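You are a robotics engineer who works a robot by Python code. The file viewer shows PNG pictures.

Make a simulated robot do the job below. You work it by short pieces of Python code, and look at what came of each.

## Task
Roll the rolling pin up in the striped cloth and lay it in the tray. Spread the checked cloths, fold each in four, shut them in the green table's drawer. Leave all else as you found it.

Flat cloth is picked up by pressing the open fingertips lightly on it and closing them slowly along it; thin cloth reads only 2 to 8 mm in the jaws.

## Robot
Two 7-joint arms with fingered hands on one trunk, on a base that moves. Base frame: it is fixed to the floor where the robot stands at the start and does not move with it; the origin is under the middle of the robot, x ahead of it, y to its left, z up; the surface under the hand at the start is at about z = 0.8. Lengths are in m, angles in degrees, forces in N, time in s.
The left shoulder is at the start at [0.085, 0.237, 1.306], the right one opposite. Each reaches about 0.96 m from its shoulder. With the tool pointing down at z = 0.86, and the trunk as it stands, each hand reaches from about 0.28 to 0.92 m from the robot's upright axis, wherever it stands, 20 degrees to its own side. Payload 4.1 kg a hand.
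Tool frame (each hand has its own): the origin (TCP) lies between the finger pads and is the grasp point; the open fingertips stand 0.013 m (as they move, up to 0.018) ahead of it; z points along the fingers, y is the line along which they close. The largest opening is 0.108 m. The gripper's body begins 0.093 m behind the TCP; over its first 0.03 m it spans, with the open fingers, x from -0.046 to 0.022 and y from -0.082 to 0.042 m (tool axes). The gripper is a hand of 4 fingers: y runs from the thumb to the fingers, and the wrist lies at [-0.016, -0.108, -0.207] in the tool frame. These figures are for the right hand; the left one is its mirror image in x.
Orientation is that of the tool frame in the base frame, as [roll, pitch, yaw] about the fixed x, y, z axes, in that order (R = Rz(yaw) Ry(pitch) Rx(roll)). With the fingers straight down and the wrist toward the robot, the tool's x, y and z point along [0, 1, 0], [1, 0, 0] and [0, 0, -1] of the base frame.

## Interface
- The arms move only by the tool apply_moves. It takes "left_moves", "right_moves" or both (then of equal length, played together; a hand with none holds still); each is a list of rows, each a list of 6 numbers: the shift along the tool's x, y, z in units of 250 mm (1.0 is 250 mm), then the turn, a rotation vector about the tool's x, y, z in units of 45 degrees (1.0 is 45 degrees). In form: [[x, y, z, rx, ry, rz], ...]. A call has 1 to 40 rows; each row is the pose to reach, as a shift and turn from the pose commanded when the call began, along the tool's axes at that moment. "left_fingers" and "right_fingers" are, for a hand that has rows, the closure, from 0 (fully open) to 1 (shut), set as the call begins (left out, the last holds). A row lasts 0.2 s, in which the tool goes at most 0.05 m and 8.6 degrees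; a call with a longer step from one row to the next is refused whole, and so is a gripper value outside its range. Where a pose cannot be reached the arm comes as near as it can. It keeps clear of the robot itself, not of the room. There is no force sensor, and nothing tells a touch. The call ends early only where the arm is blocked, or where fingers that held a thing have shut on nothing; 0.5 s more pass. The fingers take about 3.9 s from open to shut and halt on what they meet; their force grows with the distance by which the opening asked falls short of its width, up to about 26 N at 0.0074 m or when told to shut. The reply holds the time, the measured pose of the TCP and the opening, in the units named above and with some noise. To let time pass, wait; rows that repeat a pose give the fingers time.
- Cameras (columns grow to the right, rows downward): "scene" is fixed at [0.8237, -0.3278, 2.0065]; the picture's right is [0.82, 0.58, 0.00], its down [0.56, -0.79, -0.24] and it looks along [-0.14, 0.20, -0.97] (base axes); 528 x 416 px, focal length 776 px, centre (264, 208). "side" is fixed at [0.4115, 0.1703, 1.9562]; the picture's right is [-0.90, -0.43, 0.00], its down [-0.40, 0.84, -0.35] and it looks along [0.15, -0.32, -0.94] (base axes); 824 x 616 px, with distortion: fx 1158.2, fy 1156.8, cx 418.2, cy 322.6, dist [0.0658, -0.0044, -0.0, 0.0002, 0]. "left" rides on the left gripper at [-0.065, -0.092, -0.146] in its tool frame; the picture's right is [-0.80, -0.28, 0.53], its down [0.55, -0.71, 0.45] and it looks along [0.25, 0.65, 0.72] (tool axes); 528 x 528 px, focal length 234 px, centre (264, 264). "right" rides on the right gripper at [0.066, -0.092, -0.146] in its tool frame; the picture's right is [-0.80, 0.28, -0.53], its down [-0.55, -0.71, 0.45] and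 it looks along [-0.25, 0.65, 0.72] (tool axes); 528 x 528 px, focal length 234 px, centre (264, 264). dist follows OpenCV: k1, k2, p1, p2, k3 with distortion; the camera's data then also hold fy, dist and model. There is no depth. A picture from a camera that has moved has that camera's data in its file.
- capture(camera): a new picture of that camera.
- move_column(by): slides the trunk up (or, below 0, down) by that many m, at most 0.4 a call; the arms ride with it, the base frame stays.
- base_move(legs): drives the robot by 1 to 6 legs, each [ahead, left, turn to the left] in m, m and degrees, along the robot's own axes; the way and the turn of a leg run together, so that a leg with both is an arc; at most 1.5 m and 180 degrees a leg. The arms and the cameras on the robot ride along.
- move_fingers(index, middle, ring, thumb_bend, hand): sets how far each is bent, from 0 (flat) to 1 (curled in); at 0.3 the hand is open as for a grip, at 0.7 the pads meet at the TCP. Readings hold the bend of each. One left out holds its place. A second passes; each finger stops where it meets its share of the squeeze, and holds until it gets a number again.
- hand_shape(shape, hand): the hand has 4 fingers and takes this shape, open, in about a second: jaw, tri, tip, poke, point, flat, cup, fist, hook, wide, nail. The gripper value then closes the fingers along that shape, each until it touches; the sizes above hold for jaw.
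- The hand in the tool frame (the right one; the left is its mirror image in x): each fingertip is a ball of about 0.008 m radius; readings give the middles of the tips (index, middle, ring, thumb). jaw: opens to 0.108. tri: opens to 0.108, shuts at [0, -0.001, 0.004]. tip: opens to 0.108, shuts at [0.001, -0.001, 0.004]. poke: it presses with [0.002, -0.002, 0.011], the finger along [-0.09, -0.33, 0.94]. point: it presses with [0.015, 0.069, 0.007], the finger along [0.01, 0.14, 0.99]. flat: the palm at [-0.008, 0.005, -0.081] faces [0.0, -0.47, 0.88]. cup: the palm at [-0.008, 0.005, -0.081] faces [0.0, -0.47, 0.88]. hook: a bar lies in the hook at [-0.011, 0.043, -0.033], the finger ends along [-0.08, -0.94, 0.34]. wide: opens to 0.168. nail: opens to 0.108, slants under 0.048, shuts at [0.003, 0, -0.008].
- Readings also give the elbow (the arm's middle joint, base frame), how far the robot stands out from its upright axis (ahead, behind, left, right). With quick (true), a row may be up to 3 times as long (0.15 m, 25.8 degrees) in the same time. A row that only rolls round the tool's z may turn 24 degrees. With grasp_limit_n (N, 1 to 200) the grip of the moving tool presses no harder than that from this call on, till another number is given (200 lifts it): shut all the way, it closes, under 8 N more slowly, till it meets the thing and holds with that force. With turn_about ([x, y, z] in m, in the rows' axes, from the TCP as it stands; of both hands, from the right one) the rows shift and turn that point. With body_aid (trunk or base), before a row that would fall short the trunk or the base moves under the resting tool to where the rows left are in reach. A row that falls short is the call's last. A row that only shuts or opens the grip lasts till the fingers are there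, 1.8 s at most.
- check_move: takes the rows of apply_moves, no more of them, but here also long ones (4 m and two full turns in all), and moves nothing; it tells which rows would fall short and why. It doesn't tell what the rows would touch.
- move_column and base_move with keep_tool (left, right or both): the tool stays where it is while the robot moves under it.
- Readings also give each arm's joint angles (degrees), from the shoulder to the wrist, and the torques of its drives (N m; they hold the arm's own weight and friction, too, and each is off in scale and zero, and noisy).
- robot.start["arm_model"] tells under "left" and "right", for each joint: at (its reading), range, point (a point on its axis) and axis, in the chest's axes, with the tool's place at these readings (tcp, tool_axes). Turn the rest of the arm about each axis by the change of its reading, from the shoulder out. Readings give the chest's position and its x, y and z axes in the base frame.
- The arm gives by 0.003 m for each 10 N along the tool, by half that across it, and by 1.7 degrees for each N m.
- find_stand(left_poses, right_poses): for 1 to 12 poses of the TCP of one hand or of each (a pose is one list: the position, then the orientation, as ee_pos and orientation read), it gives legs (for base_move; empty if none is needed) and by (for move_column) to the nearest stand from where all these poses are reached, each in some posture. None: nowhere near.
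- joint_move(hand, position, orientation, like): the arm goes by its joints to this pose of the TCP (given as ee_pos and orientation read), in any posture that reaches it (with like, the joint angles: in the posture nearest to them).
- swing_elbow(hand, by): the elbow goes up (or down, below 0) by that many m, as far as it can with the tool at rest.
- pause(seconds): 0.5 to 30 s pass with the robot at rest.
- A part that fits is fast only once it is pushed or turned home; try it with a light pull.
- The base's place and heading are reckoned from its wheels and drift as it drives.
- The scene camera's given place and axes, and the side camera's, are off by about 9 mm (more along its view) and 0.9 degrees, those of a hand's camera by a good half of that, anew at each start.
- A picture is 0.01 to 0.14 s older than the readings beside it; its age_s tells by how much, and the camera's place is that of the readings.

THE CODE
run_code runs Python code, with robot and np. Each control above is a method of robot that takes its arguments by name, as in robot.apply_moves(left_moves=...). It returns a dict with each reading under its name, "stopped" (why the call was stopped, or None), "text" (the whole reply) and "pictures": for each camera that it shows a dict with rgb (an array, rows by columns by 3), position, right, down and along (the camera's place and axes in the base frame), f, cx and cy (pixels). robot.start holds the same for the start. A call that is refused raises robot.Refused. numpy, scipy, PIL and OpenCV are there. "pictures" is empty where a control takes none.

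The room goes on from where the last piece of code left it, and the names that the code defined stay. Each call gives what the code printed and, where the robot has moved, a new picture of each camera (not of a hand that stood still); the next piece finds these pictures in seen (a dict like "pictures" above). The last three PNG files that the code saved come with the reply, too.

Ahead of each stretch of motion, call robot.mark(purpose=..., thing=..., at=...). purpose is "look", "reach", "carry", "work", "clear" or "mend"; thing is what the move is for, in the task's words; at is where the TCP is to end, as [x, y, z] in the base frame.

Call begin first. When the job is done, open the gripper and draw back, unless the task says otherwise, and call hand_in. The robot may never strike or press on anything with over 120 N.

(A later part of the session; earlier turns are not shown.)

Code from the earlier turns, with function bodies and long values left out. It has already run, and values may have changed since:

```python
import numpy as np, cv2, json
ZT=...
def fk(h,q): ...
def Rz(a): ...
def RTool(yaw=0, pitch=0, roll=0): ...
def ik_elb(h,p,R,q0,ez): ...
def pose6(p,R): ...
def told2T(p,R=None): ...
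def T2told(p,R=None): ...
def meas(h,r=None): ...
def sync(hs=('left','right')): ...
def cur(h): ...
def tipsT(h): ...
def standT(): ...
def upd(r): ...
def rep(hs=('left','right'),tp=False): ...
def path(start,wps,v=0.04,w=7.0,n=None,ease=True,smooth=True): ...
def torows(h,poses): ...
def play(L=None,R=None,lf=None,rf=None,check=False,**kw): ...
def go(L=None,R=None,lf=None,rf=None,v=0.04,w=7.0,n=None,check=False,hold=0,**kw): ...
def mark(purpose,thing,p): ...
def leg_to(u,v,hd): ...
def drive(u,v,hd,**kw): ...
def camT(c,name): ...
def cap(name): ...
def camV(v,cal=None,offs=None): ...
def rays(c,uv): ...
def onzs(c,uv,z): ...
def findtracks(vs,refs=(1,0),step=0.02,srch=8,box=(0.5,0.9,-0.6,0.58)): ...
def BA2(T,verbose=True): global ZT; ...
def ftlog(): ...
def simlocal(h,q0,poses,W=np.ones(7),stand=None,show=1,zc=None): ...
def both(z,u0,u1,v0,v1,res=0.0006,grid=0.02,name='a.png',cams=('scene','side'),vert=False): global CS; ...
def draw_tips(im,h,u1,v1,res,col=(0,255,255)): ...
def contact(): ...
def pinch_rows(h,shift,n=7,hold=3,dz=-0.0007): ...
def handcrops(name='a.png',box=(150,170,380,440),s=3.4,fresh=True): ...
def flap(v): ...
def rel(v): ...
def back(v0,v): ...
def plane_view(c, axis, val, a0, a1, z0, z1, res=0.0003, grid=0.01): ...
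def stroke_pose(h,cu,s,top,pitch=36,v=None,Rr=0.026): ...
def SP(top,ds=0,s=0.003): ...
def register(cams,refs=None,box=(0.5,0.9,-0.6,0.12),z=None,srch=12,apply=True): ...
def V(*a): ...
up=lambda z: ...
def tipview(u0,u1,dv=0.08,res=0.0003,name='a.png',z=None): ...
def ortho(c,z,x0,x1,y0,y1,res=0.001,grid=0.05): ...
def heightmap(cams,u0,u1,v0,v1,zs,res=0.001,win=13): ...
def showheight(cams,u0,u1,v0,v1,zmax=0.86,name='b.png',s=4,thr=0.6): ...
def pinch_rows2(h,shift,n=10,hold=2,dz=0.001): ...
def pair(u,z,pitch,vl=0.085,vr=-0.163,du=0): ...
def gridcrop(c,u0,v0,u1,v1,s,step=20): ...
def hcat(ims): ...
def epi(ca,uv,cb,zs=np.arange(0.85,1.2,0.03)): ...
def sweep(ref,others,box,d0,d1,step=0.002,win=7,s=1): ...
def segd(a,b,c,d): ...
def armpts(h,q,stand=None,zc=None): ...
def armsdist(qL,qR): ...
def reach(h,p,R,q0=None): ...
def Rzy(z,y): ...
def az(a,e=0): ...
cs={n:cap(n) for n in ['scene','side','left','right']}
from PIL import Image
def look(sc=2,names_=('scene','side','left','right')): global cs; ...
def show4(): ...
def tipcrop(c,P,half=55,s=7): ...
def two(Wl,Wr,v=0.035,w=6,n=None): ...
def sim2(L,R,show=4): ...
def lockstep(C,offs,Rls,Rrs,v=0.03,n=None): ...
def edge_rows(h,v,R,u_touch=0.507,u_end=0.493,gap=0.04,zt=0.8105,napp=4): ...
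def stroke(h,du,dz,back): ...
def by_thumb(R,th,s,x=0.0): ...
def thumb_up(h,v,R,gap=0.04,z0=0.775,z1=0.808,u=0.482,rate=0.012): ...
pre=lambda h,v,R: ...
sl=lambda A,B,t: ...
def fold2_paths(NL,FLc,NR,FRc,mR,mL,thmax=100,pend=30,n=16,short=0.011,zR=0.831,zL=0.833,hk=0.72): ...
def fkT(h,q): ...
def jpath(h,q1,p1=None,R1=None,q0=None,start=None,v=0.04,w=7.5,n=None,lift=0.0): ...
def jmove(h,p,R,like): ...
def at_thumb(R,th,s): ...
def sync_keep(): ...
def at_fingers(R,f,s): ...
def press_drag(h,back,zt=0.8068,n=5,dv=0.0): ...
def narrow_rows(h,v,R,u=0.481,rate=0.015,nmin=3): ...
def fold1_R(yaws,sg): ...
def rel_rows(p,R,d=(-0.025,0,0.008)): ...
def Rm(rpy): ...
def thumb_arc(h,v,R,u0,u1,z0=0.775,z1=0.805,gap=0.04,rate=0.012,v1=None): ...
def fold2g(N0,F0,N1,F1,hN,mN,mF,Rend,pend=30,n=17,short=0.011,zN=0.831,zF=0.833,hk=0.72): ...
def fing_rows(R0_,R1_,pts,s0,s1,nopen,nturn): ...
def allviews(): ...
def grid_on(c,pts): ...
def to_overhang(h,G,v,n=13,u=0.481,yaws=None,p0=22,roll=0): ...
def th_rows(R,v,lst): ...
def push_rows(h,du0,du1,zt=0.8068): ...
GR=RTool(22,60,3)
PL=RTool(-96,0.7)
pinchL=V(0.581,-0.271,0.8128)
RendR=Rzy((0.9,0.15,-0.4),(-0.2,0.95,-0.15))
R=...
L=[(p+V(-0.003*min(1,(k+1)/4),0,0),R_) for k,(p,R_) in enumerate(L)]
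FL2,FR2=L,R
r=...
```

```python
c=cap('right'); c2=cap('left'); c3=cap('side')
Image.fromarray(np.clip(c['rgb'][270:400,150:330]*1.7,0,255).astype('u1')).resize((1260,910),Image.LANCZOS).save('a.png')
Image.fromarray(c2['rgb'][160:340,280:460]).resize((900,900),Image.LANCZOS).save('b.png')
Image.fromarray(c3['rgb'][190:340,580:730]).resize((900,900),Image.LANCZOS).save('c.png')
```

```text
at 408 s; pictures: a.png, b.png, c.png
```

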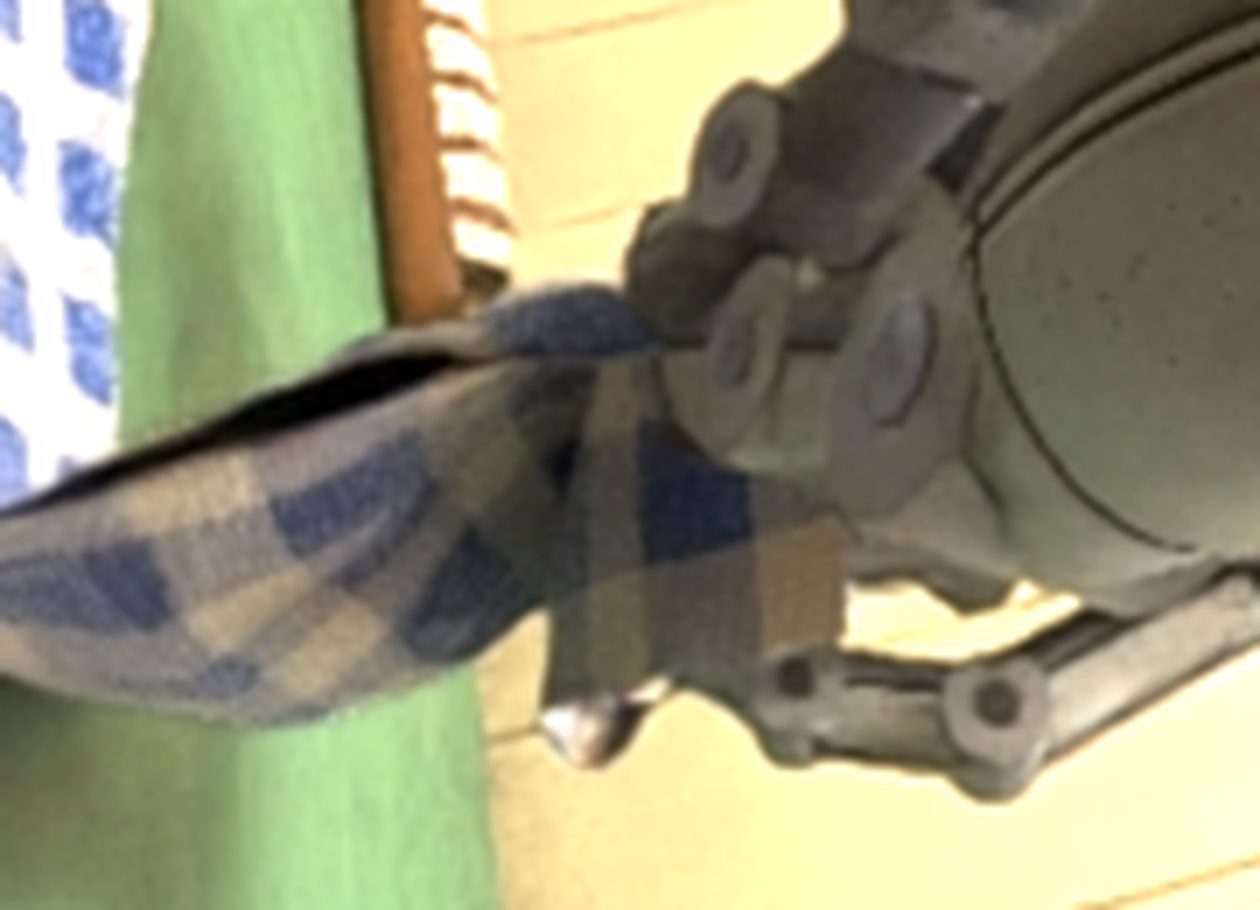

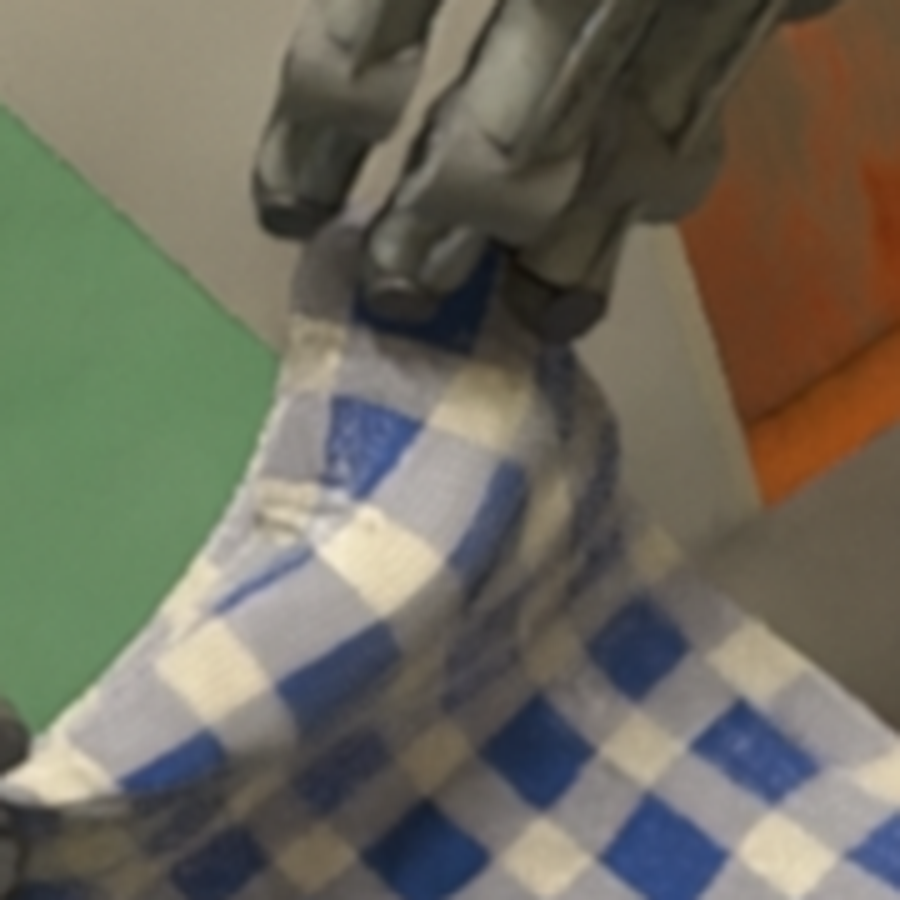

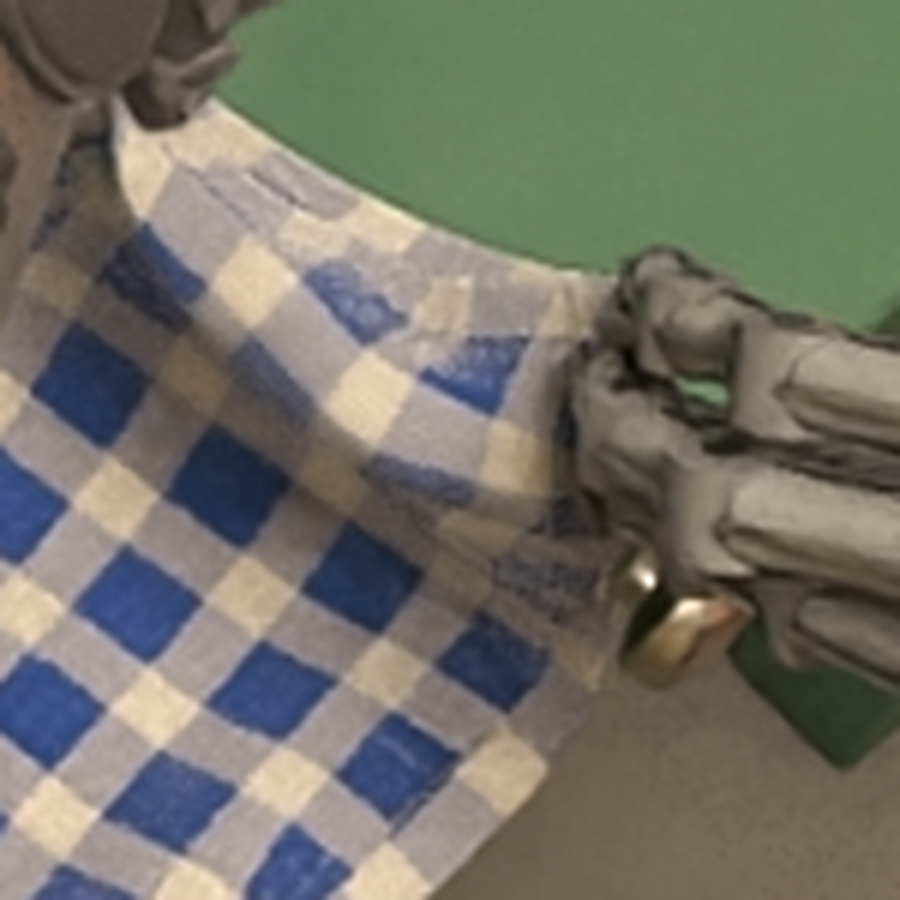

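```python
def retarget(rows,e,Rfix=None):
    d=np.array(e)-rows[-1][0]; n=len(rows); out=[]
    for k,(p,R_) in enumerate(rows):
        x=min(1,(k+1)/(n-1)); out.append((p+d*x,R_ if Rfix is None else Rz(Rfix*x)@R_))
    return out
L=retarget(FL2[8:],(0.586,-0.063,0.833),5); R=retarget(FR2[8:],(0.471,-0.052,0.831),3)
r=play(L=L,R=R,check=True)
if 'every row is in reach' in r['text']:
    mark('work','blue checked cloth',R[-1][0])
    r=play(L=L,R=R)
    rep(['left','right'],True)
    look(); both(ZT+0.008,0.42,0.70,-0.24,0.10,res=0.0005,name='a.png')
    Image.fromarray(np.hstack([cs['left']['rgb'],cs['right']['rgb']])).resize((1584,792),Image.LANCZOS).save('c.png')
```

```text
every row is in reach
left fingertips at the last pose, as now bent (base frame): [[0.503, -0.295, 0.83], [0.519, -0.304, 0.832], [0.536, -0.306, 0.834], [0.516, -0.287, 0.823]]
right fingertips at the last pose, as now bent (base frame): [[0.409, -0.242, 0.821], [0.42, -0.237, 0.837], [0.423, -0.238, 0.855], [0.413, -0.249, 0.83]]
t 410.4 stand [-0.027 -0.136  0.737] chest z 1.3009
left p [ 0.5858 -0.0628  0.8331] err mm [-0.2  0.2  0.1] deg [ 0.   0.2 -0. ] gap 0.0 bend [0.7, 0.71, 0.72, 0.68] elb [0.285 0.257 1.036]
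   q [33.2, 30.0, -33.8, 76.8, 106.9, -62.0, -79.4] tq [22.61, 7.87, 5.62, 5.99, 0.41, 0.29, 0.25]
   tips [[-0.008, 0.0021, 0.0041], [0.0106, 0.0042, 0.0043], [0.027, 0.0005, -0.0002], [0.0005, -0.012, 0.0035]] z [0.8303 0.832  0.8346 0.824 ]
right p [ 0.4711 -0.0521  0.8306] err mm [ 0.1 -0.1 -0.4] deg [ 0.1 -0.2 -0. ] gap 0.0 bend [0.71, 0.7, 0.72, 0.7] elb [ 0.121 -0.465  0.934]
   q [8.4, 18.1, -61.8, 104.7, -8.9, -28.6, -55.2] tq [6.02, -1.83, 3.17, 7.36, -1.41, 1.04, -0.07]
   tips [[0.0102, -0.0001, 0.0038], [-0.0103, 0.0025, 0.0057], [-0.0275, -0.0002, 0.0013], [0.001, -0.0072, 0.0043]] z [0.8199 0.8373 0.855  0.829 ]
at 410 s; pictures: scene, right, left, side, a.png, c.png
```

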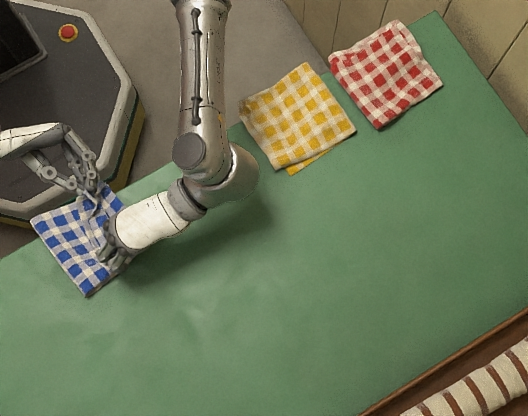

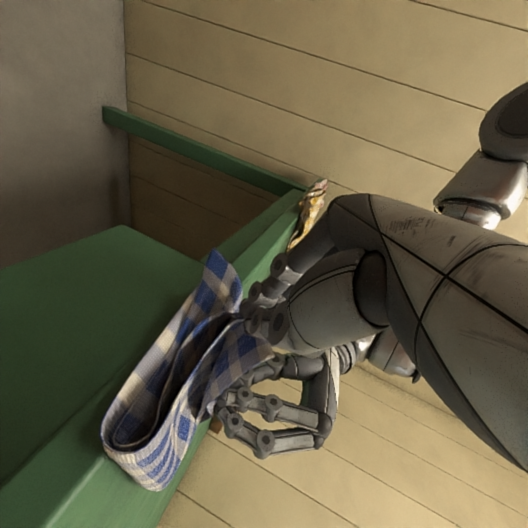

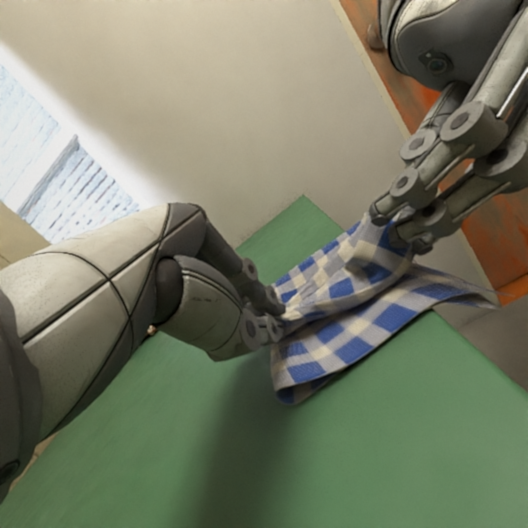

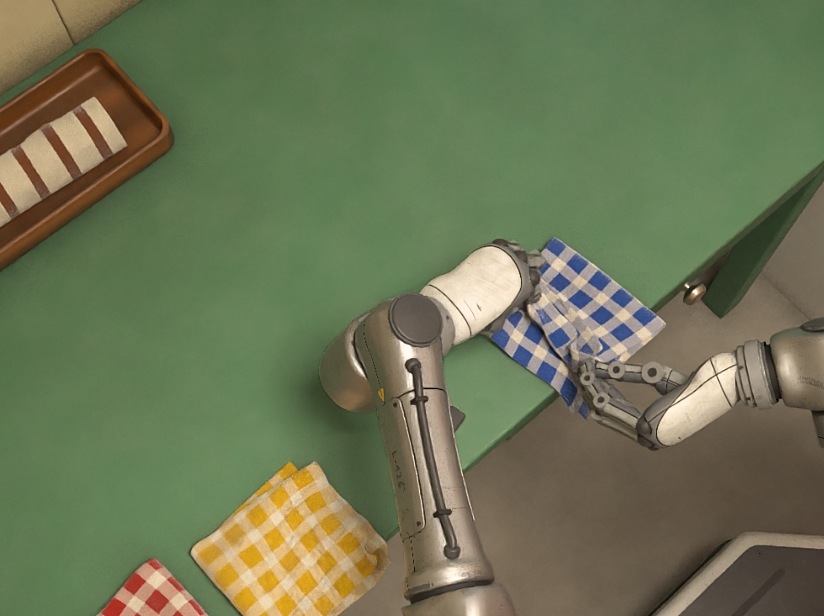

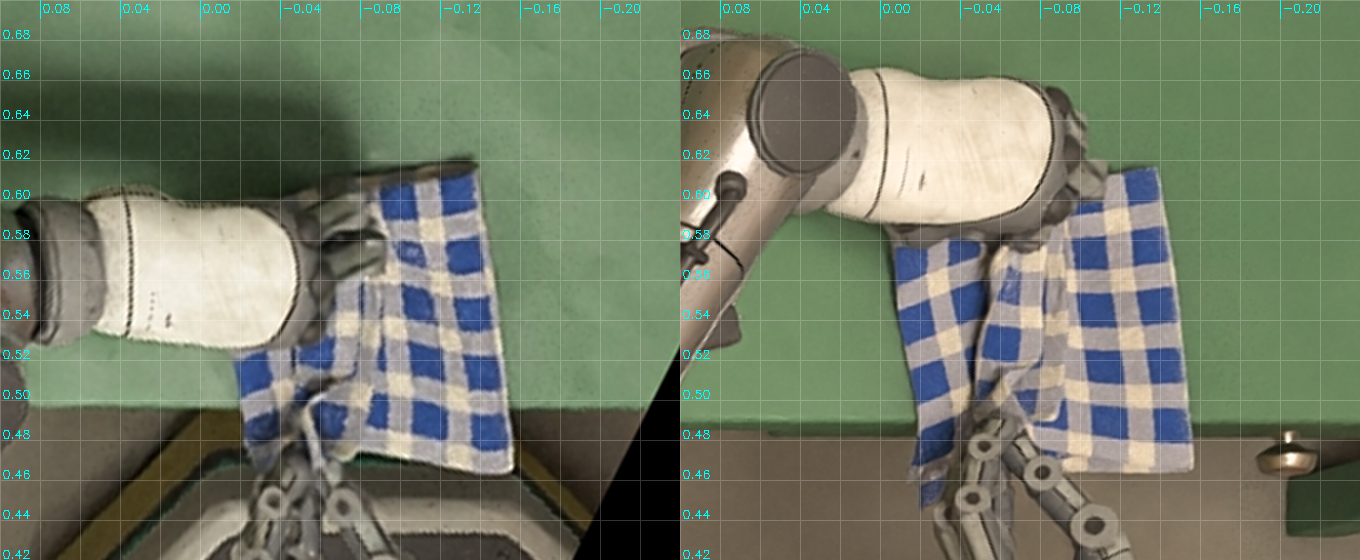

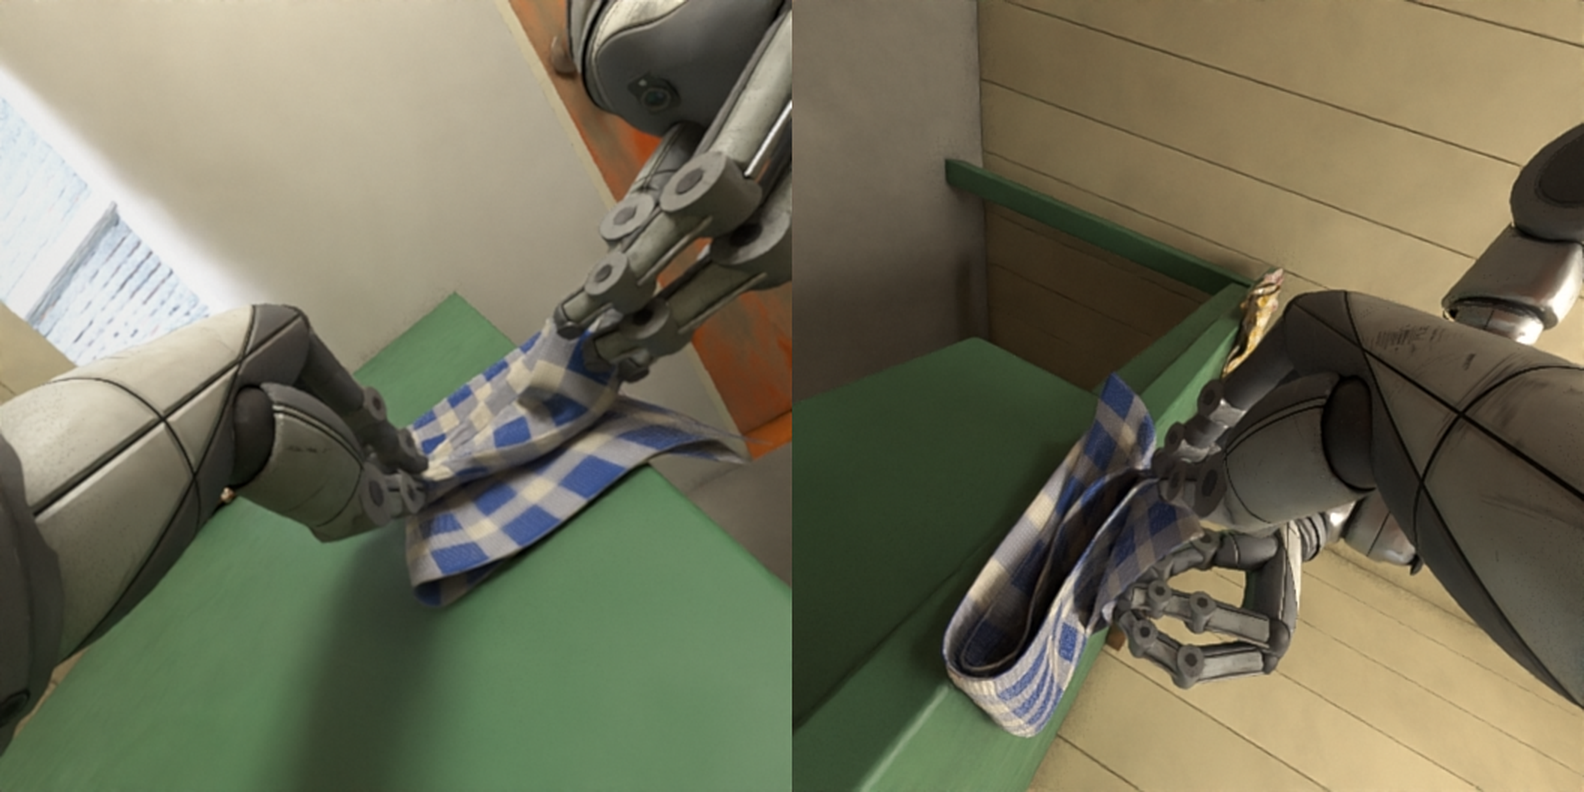

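```python
pl,Rl=cur('left'); SLs=RTool(-86,-8)
f0=pl+Rl[:,1]*0.004+Rl[:,2]*0.004; print(f0)
pts=[(0.586,-0.072,0.832),(0.587,-0.077,0.831),(0.588,-0.083,0.829),(0.589,-0.088,0.827),(0.590,-0.093,0.824),(0.590,-0.095,0.821),(0.590,-0.094,0.8185),(0.589,-0.084,0.8175),(0.587,-0.067,0.8165),(0.585,-0.048,0.8165),(0.583,-0.030,0.818),(0.581,-0.014,0.823),(0.579,-0.001,0.832)]
L=fing_rows(Rl,SLs,pts,0.004,0.036,7.5,7)
sim2(L,None,show=3)
r=play(L=L,check=True)
if 'every row is in reach' in r['text']:
    mark('work','blue checked cloth',L[-1][0])
    r=play(L=L,lf=0.48,grasp_limit_n=12)
    rep(['left','right'],True)
    look(); both(ZT+0.008,0.42,0.70,-0.24,0.10,res=0.0005,name='a.png')
    Image.fromarray(np.hstack([cs['left']['rgb'],cs['right']['rgb']])).resize((1584,792),Image.LANCZOS).save('c.png')
```

```text
[ 0.586  -0.0685  0.8316]
0 [ 0.586 -0.063  0.832] err 0.000 [ 36  30 -38  78 102 -60 -73] elb [0.289 0.258 1.046]
3 [ 0.588 -0.067  0.828] err 0.000 [ 41  32 -49  85  85 -57 -52] elb [0.314 0.258 1.071]
6 [ 0.588 -0.061  0.827] err 0.000 [ 47  31 -58  87  72 -64 -34] elb [0.34  0.241 1.092]
9 [ 0.583 -0.013  0.825] err 0.000 [ 45  36 -56  89  74 -64 -37] elb [0.325 0.275 1.096]
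12 [0.577 0.034 0.841] err 0.000 [ 43  42 -54  93  77 -65 -40] elb [0.309 0.31  1.11 ]
min arm dist 0.167
every row is in reach
left fingertips at the last pose, as now bent (base frame): [[0.533, -0.201, 0.837], [0.549, -0.208, 0.836], [0.566, -0.211, 0.841], [0.545, -0.189, 0.839]]
t 413.7 stand [-0.027 -0.136  0.737] chest z 1.301
left p [0.576  0.0344 0.8406] err mm [-0.5  0.4 -0.4] deg [-0.2 -0.   0. ] gap 0.0554 bend [0.5, 0.49, 0.5, 0.49] elb [0.31  0.316 1.107]
   q [41.8, 43.0, -53.2, 95.4, 76.5, -64.6, -38.8] tq [22.66, 8.29, 8.22, 4.0, -0.67, 0.53, 0.16]
   tips [[-0.0097, 0.0351, 0.004], [0.0097, 0.0355, 0.0042], [0.0284, 0.0362, -0.0003], [0.0026, -0.0356, 0.0033]] z [0.8319 0.8316 0.836  0.8422]
right p [ 0.4712 -0.0521  0.8307] err mm [ 0.2 -0.1 -0.3] deg [ 0.1 -0.2 -0. ] gap 0.0 bend [0.71, 0.7, 0.72, 0.7] elb [ 0.122 -0.465  0.934]
   q [8.4, 18.1, -61.8, 104.7, -8.9, -28.6, -55.2] tq [5.95, -2.21, 3.05, 6.84, -1.55, 1.09, -0.1]
   tips [[0.0102, -0.0001, 0.0038], [-0.0103, 0.0025, 0.0057], [-0.0275, -0.0002, 0.0013], [0.001, -0.0072, 0.0043]] z [0.82   0.8374 0.8551 0.8291]
at 414 s; pictures: scene, left, side, a.png, c.png
```

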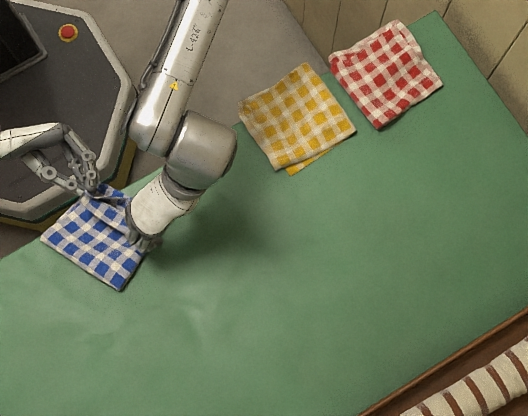

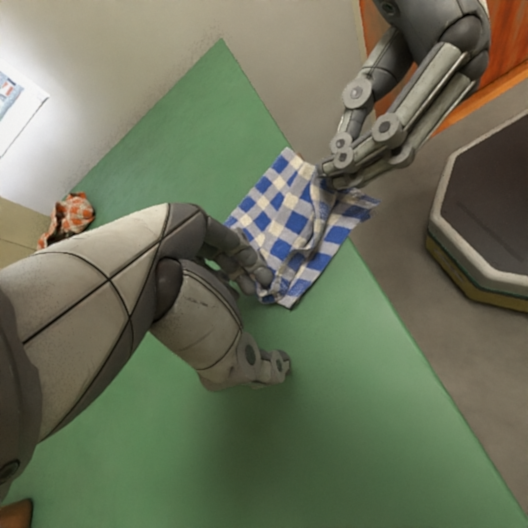

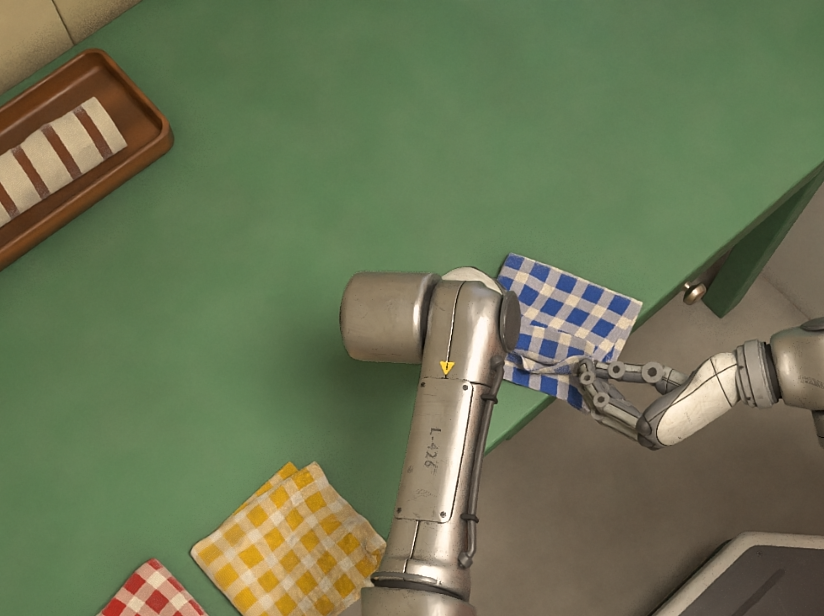

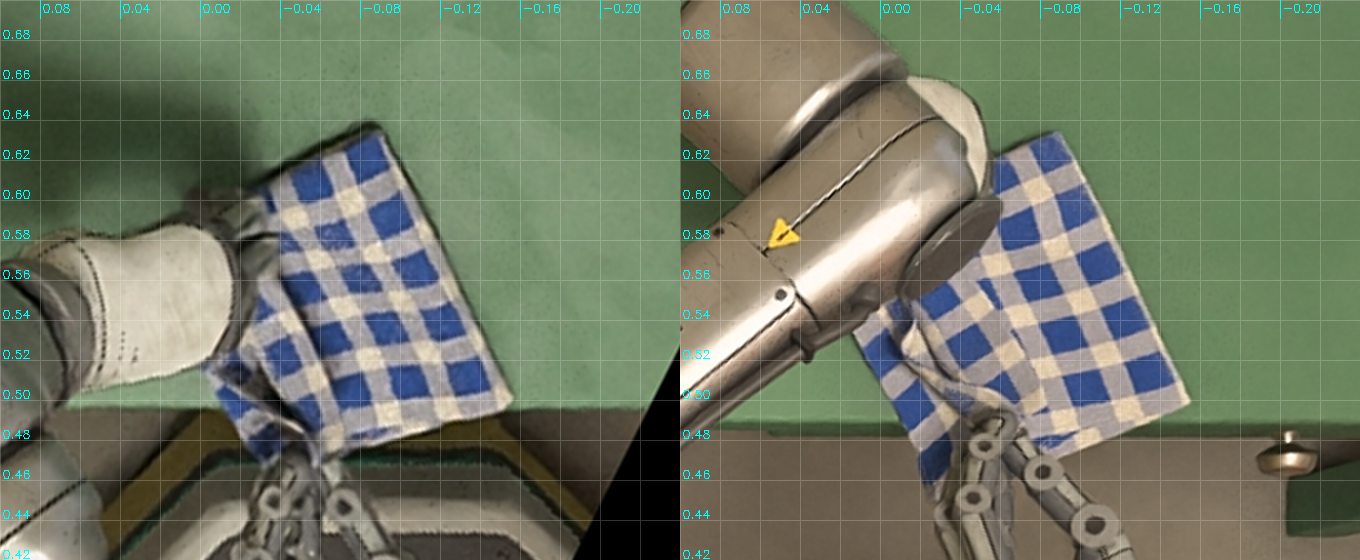

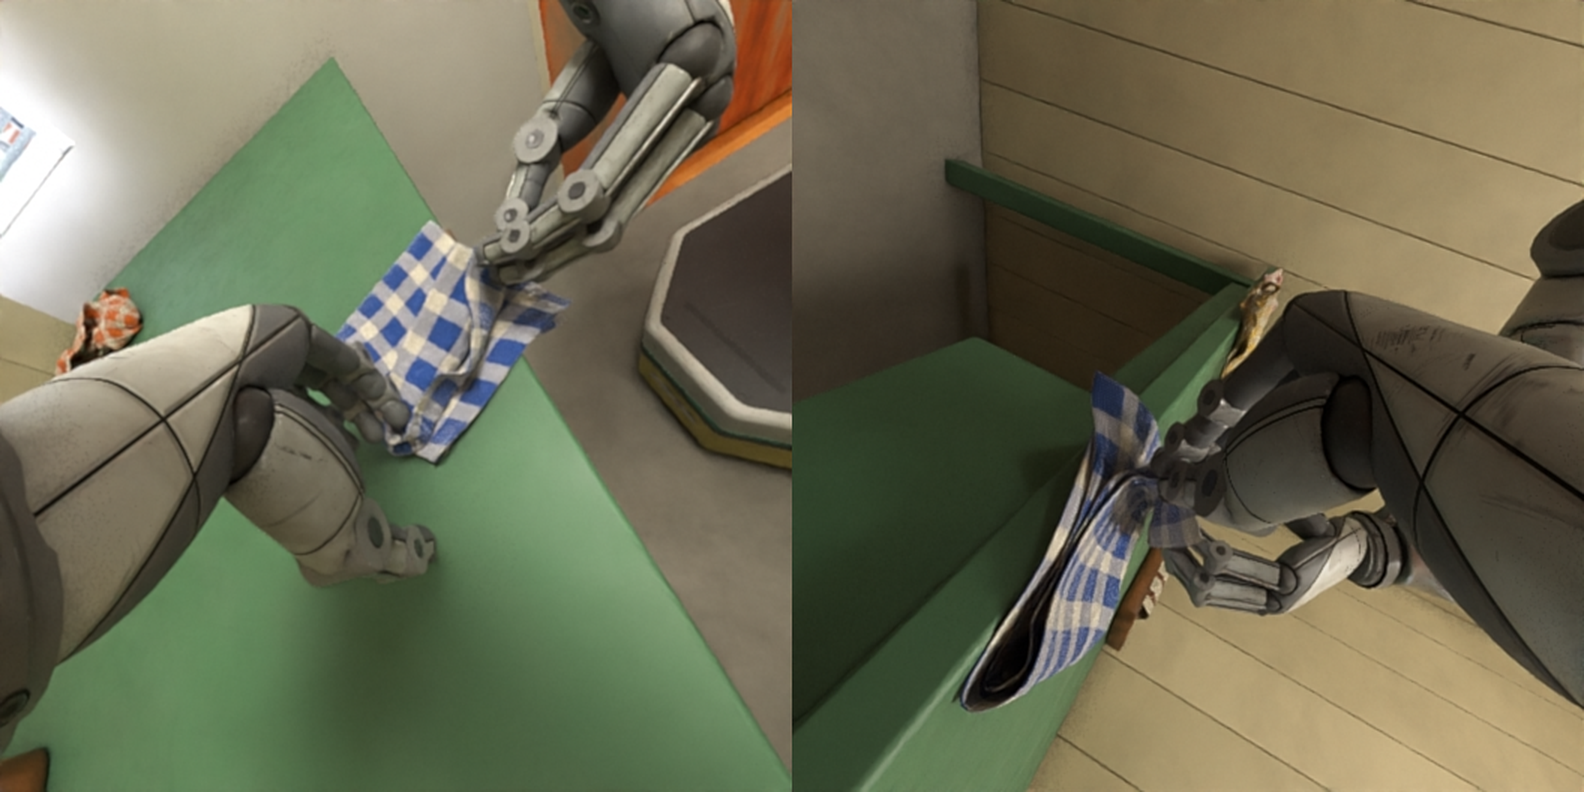

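```python
c=cap('left')
Image.fromarray(c['rgb'][130:330,200:400]).resize((1000,1000),Image.LANCZOS).save('b.png')
Image.fromarray(ortho(c,0.810,0.42,0.66,-0.18,0.08,0.00028,0.02)).save('a.png')
```

```text
at 414 s; pictures: b.png, a.png
```

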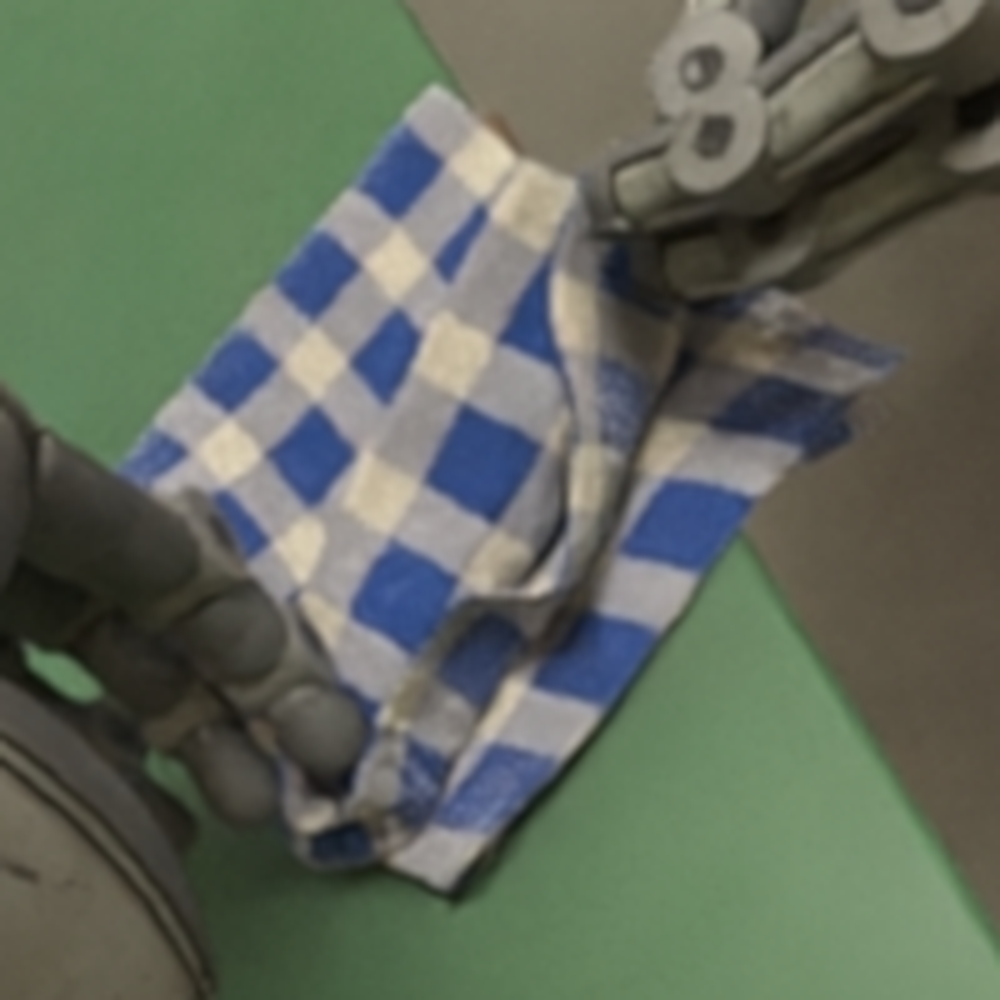

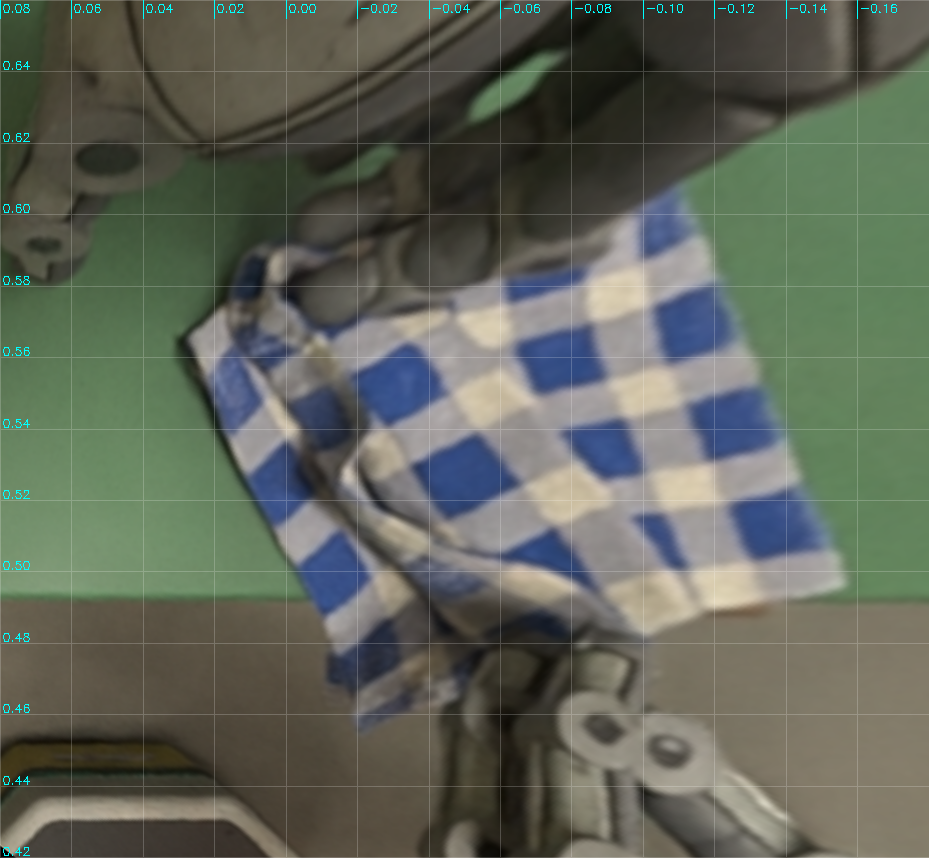

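```python
pl,Rl=cur('left'); pr,Rr=cur('right'); SL2=RTool(-76,-8)
p1=V(0.465,-0.039,0.827)
R=path(cur('right'),[(p1,Rr)],n=4)
pts=[(0.579,-0.001,0.826),(0.577,0.003,0.822),(0.573,0.013,0.820),(0.569,0.024,0.819),(0.565,0.034,0.821),(0.562,0.042,0.828),(0.561,0.046,0.838)]
L=fing_rows(Rl,SL2,pts,0.036,0.036,1,5)
mark('work','blue checked cloth',p1)
r=play(L=L,R=R)
R=[(p1+V(0,0.003,0),Rr),(p1+V(-0.001,0.007,0),Rr),(p1+V(-0.002,0.012,0.001),Rr),(p1+V(-0.004,0.018,0.002),Rr),(p1+V(-0.008,0.026,0.006),Rr),(p1+V(-0.013,0.030,0.018),Rr),(p1+V(-0.020,0.030,0.034),Rr)]
mark('clear','blue checked cloth',R[-1][0])
r=play(R=R,rf=0.65)
rep(['left','right'],True)
look(); both(ZT+0.008,0.42,0.70,-0.24,0.10,res=0.0005,name='a.png')
Image.fromarray(ortho(cs['left'],0.810,0.42,0.66,-0.18,0.08,0.00028,0.02)).save('b.png')
```

```text
t 418.2 stand [-0.027 -0.136  0.737] chest z 1.3009
left p [0.5521 0.0802 0.8472] err mm [-0.4  0.1  0.2] deg [-0.  -0.   0.2] gap 0.0554 bend [0.49, 0.49, 0.5, 0.49] elb [0.272 0.36  1.114]
   q [36.3, 50.2, -51.1, 103.4, 72.6, -61.1, -28.1] tq [20.7, 9.52, 8.09, 4.58, -0.69, 0.74, 0.01]
   tips [[-0.0088, 0.0359, 0.0039], [0.0097, 0.0355, 0.0042], [0.0284, 0.0362, -0.0003], [0.0026, -0.0356, 0.0033]] z [0.8383 0.8381 0.8425 0.8489]
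right p [ 0.4454 -0.0089  0.8606] err mm [ 0.4  0.1 -0.4] deg [-0.  -0.2 -0.1] gap 0.038 bend [0.56, 0.56, 0.56, 0.56] elb [ 0.111 -0.428  0.925]
   q [7.3, 12.5, -63.9, 107.7, -12.1, -36.1, -56.1] tq [5.62, -4.6, 2.68, 6.95, -1.69, 1.2, 0.0]
   tips [[0.0087, 0.0266, 0.0038], [-0.0098, 0.0266, 0.0041], [-0.0279, 0.027, 0.0005], [-0.002, -0.0288, 0.0028]] z [0.8474 0.864  0.8818 0.8655]
at 418 s; pictures: scene, right, left, side, a.png, b.png
```

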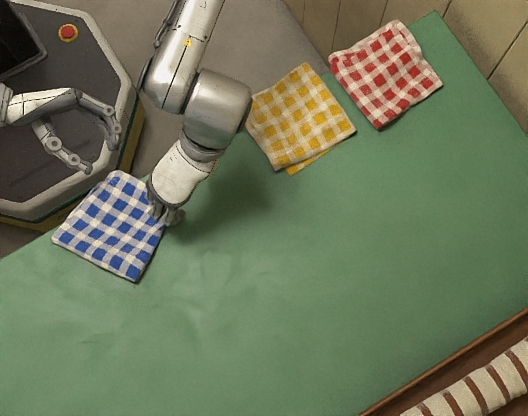

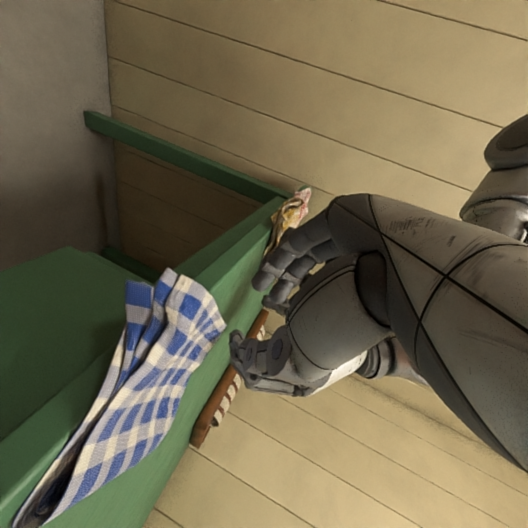

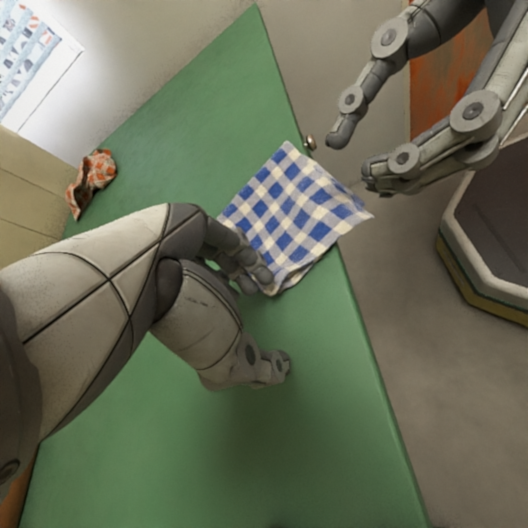

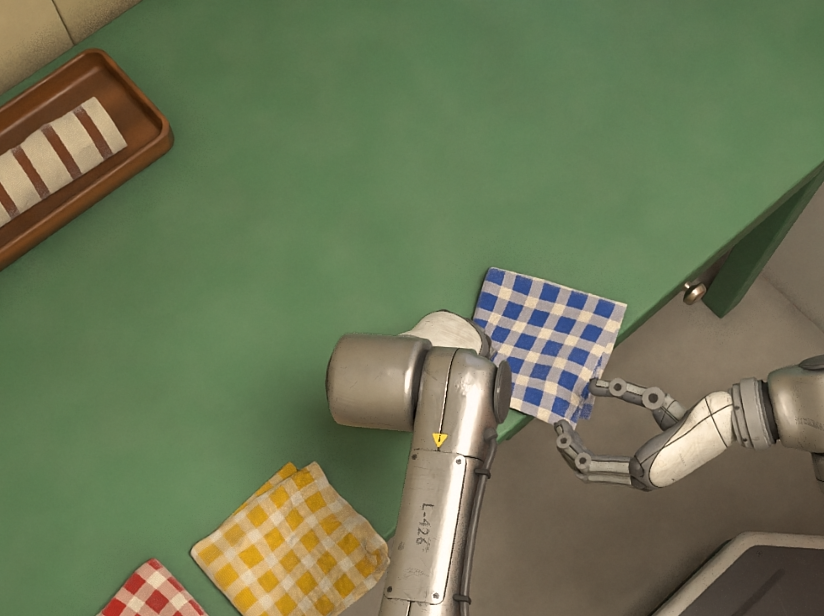

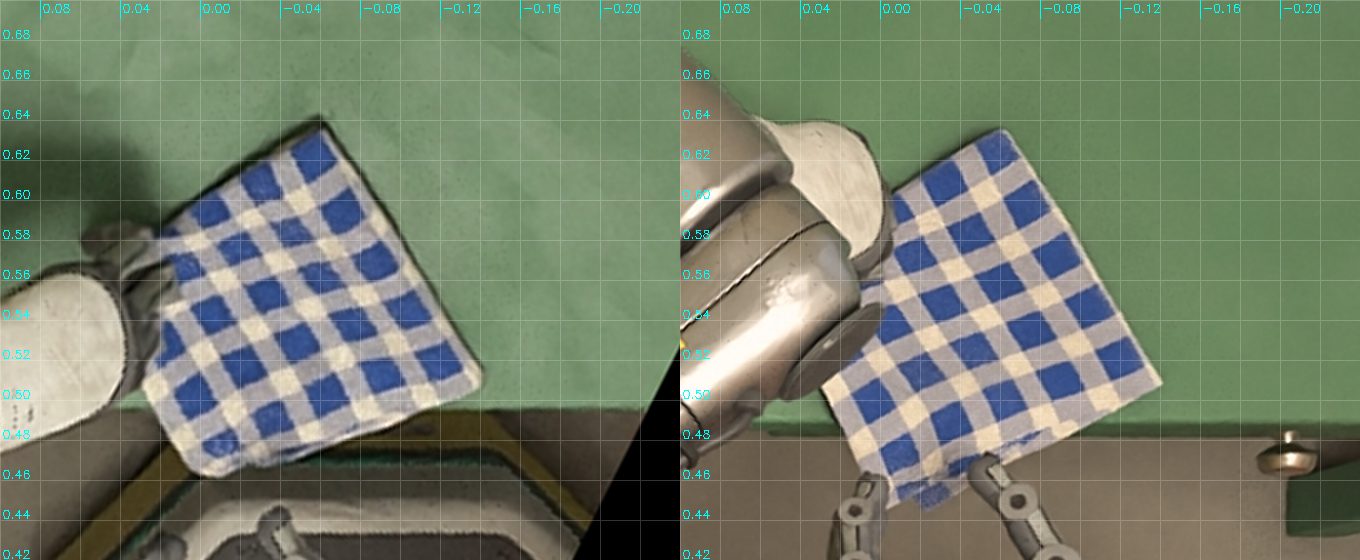

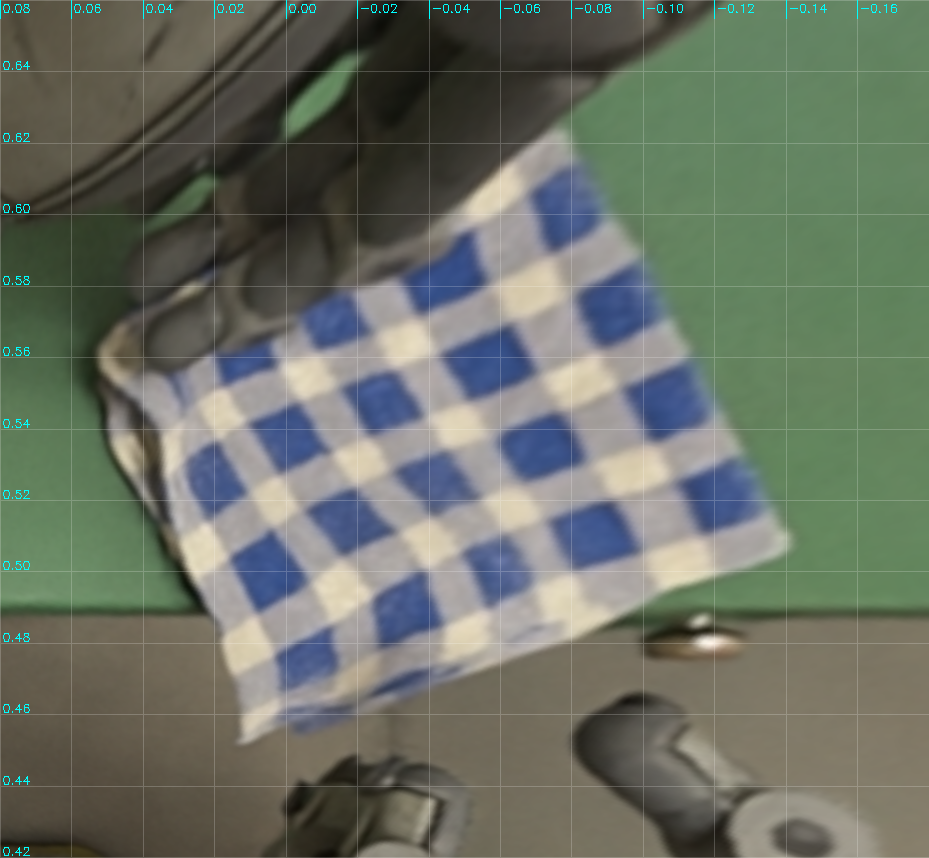

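```python
pl,Rl=cur('left'); pr,Rr=cur('right')
SL=RTool(27,0.7); pS=V(0.535,0.000,0.8135)
TPR=RTool(8,22)
Wl=[(V(0.555,0.075,0.868),RTool(-55,-4)),(V(0.548,0.04,0.872),RTool(-10,0)),(pS+up(0.026),SL)]
Wr=[(V(0.44,-0.06,0.885),sl(Rr,TPR,0.2)),(V(0.50,-0.24,0.915),sl(Rr,TPR,0.7)),(V(0.62,-0.35,0.92),TPR)]
L,R=two(Wl,Wr,v=0.042,w=7.8)
print(len(L)); sim2(L,R,show=3)
r=play(L=L,R=R,check=True)
```

```text
16
0 [0.553 0.08  0.852] err 0.000 [ 37  49 -51 103  71 -61 -25] elb [0.264 0.358 1.112]
3 [0.555 0.074 0.869] err 0.000 [ 30  49 -47 110  55 -58   1] elb [0.235 0.364 1.091]
6 [0.552 0.059 0.871] err 0.000 [ 24  43 -44 114  33 -65  27] elb [0.211 0.34  1.048]
9 [0.548 0.039 0.872] err 0.000 [ 21  34 -43 115  14 -76  47] elb [0.197 0.294 1.004]
12 [0.541 0.018 0.858] err 0.000 [ 19  24 -44 111  -2 -89  63] elb [0.193 0.231 0.97 ]
15 [ 0.535 -0.     0.84 ] err 0.000 [ 19  16 -45 104 -12 -96  74] elb [0.189 0.182 0.954]
0 [ 0.443 -0.018  0.866] err 0.000 [  5  12 -62 109 -12 -37 -54] elb [ 0.098 -0.426  0.923]
3 [ 0.441 -0.073  0.889] err 0.000 [ -6   8 -52 116 -15 -38 -46] elb [ 0.024 -0.406  0.918]
6 [ 0.458 -0.145  0.904] err 0.000 [-12   5 -42 122 -13 -40 -37] elb [-0.013 -0.384  0.92 ]
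9 [ 0.491 -0.223  0.914] err 0.000 [-11   0 -29 126  -7 -48 -27] elb [-0.004 -0.361  0.919]
12 [ 0.552 -0.298  0.919] err 0.000 [ -2  -4 -12 122  -2 -57 -15] elb [ 0.063 -0.339  0.918]
15 [ 0.62 -0.35  0.92] err 0.000 [ 10  -5   0 112   1 -63  -6] elb [ 0.143 -0.338  0.93 ]
min arm dist 0.186
every row is in reach
left fingertips at the last pose, as now bent (base frame): [[0.526, -0.223, 0.836], [0.525, -0.204, 0.836], [0.523, -0.186, 0.84], [0.453, -0.216, 0.836]]
right fingertips at the last pose, as now bent (base frame): [[0.457, -0.571, 0.926], [0.452, -0.589, 0.926], [0.447, -0.606, 0.93], [0.406, -0.568, 0.907]]
at 418 s; pictures: scene, side
```

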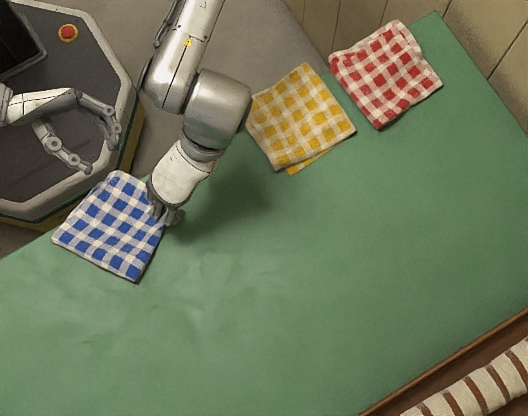

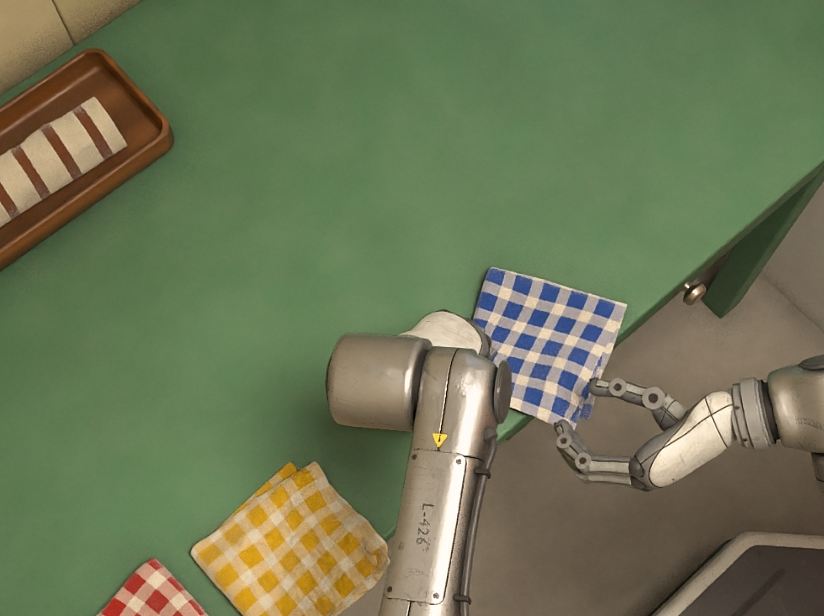

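```python
mark('reach','blue checked cloth',L[-1][0])
r=play(L=L,R=R,lf=0.44,rf=0.86)
rep(['left','right'],True)
look(); both(ZT+0.008,0.42,0.70,-0.24,0.10,res=0.0005,name='a.png')
Image.fromarray(ortho(cs['left'],0.810,0.42,0.66,-0.18,0.08,0.00028,0.02)).save('b.png')
```

```text
t 422.6 stand [-0.027 -0.136  0.737] chest z 1.3008
left p [0.5346 0.0002 0.8392] err mm [-0.4  0.2 -0.3] deg [-0.   0.1  0. ] gap 0.0591 bend [0.48, 0.48, 0.48, 0.48] elb [0.186 0.179 0.949]
   q [17.3, 15.6, -44.2, 105.4, -13.4, -96.0, 73.2] tq [14.36, 0.99, 3.63, 8.02, -1.59, 0.41, 0.11]
   tips [[-0.0093, 0.0366, 0.004], [0.0098, 0.0375, 0.0045], [0.0283, 0.0383, -0.0002], [0.0038, -0.0378, 0.0039]] z [0.8356 0.8351 0.8398 0.8349]
right p [ 0.62   -0.3502  0.9195] err mm [-0.  -0.2 -0.5] deg [-0.   0.1 -0.2] gap 0.0166 bend [0.65, 0.65, 0.65, 0.64] elb [ 0.14  -0.443  0.933]
   q [9.1, 11.9, -14.6, 112.4, 0.4, -59.9, 15.7] tq [8.51, 0.92, 2.34, 6.81, -1.54, 1.22, -0.09]
   tips [[0.0093, 0.0149, 0.0049], [-0.0098, 0.0157, 0.0044], [-0.028, 0.015, -0.0002], [0.0, -0.0162, 0.0029]] z [0.9205 0.9213 0.9253 0.9108]
at 423 s; pictures: scene, right, left, side, a.png, b.png
```

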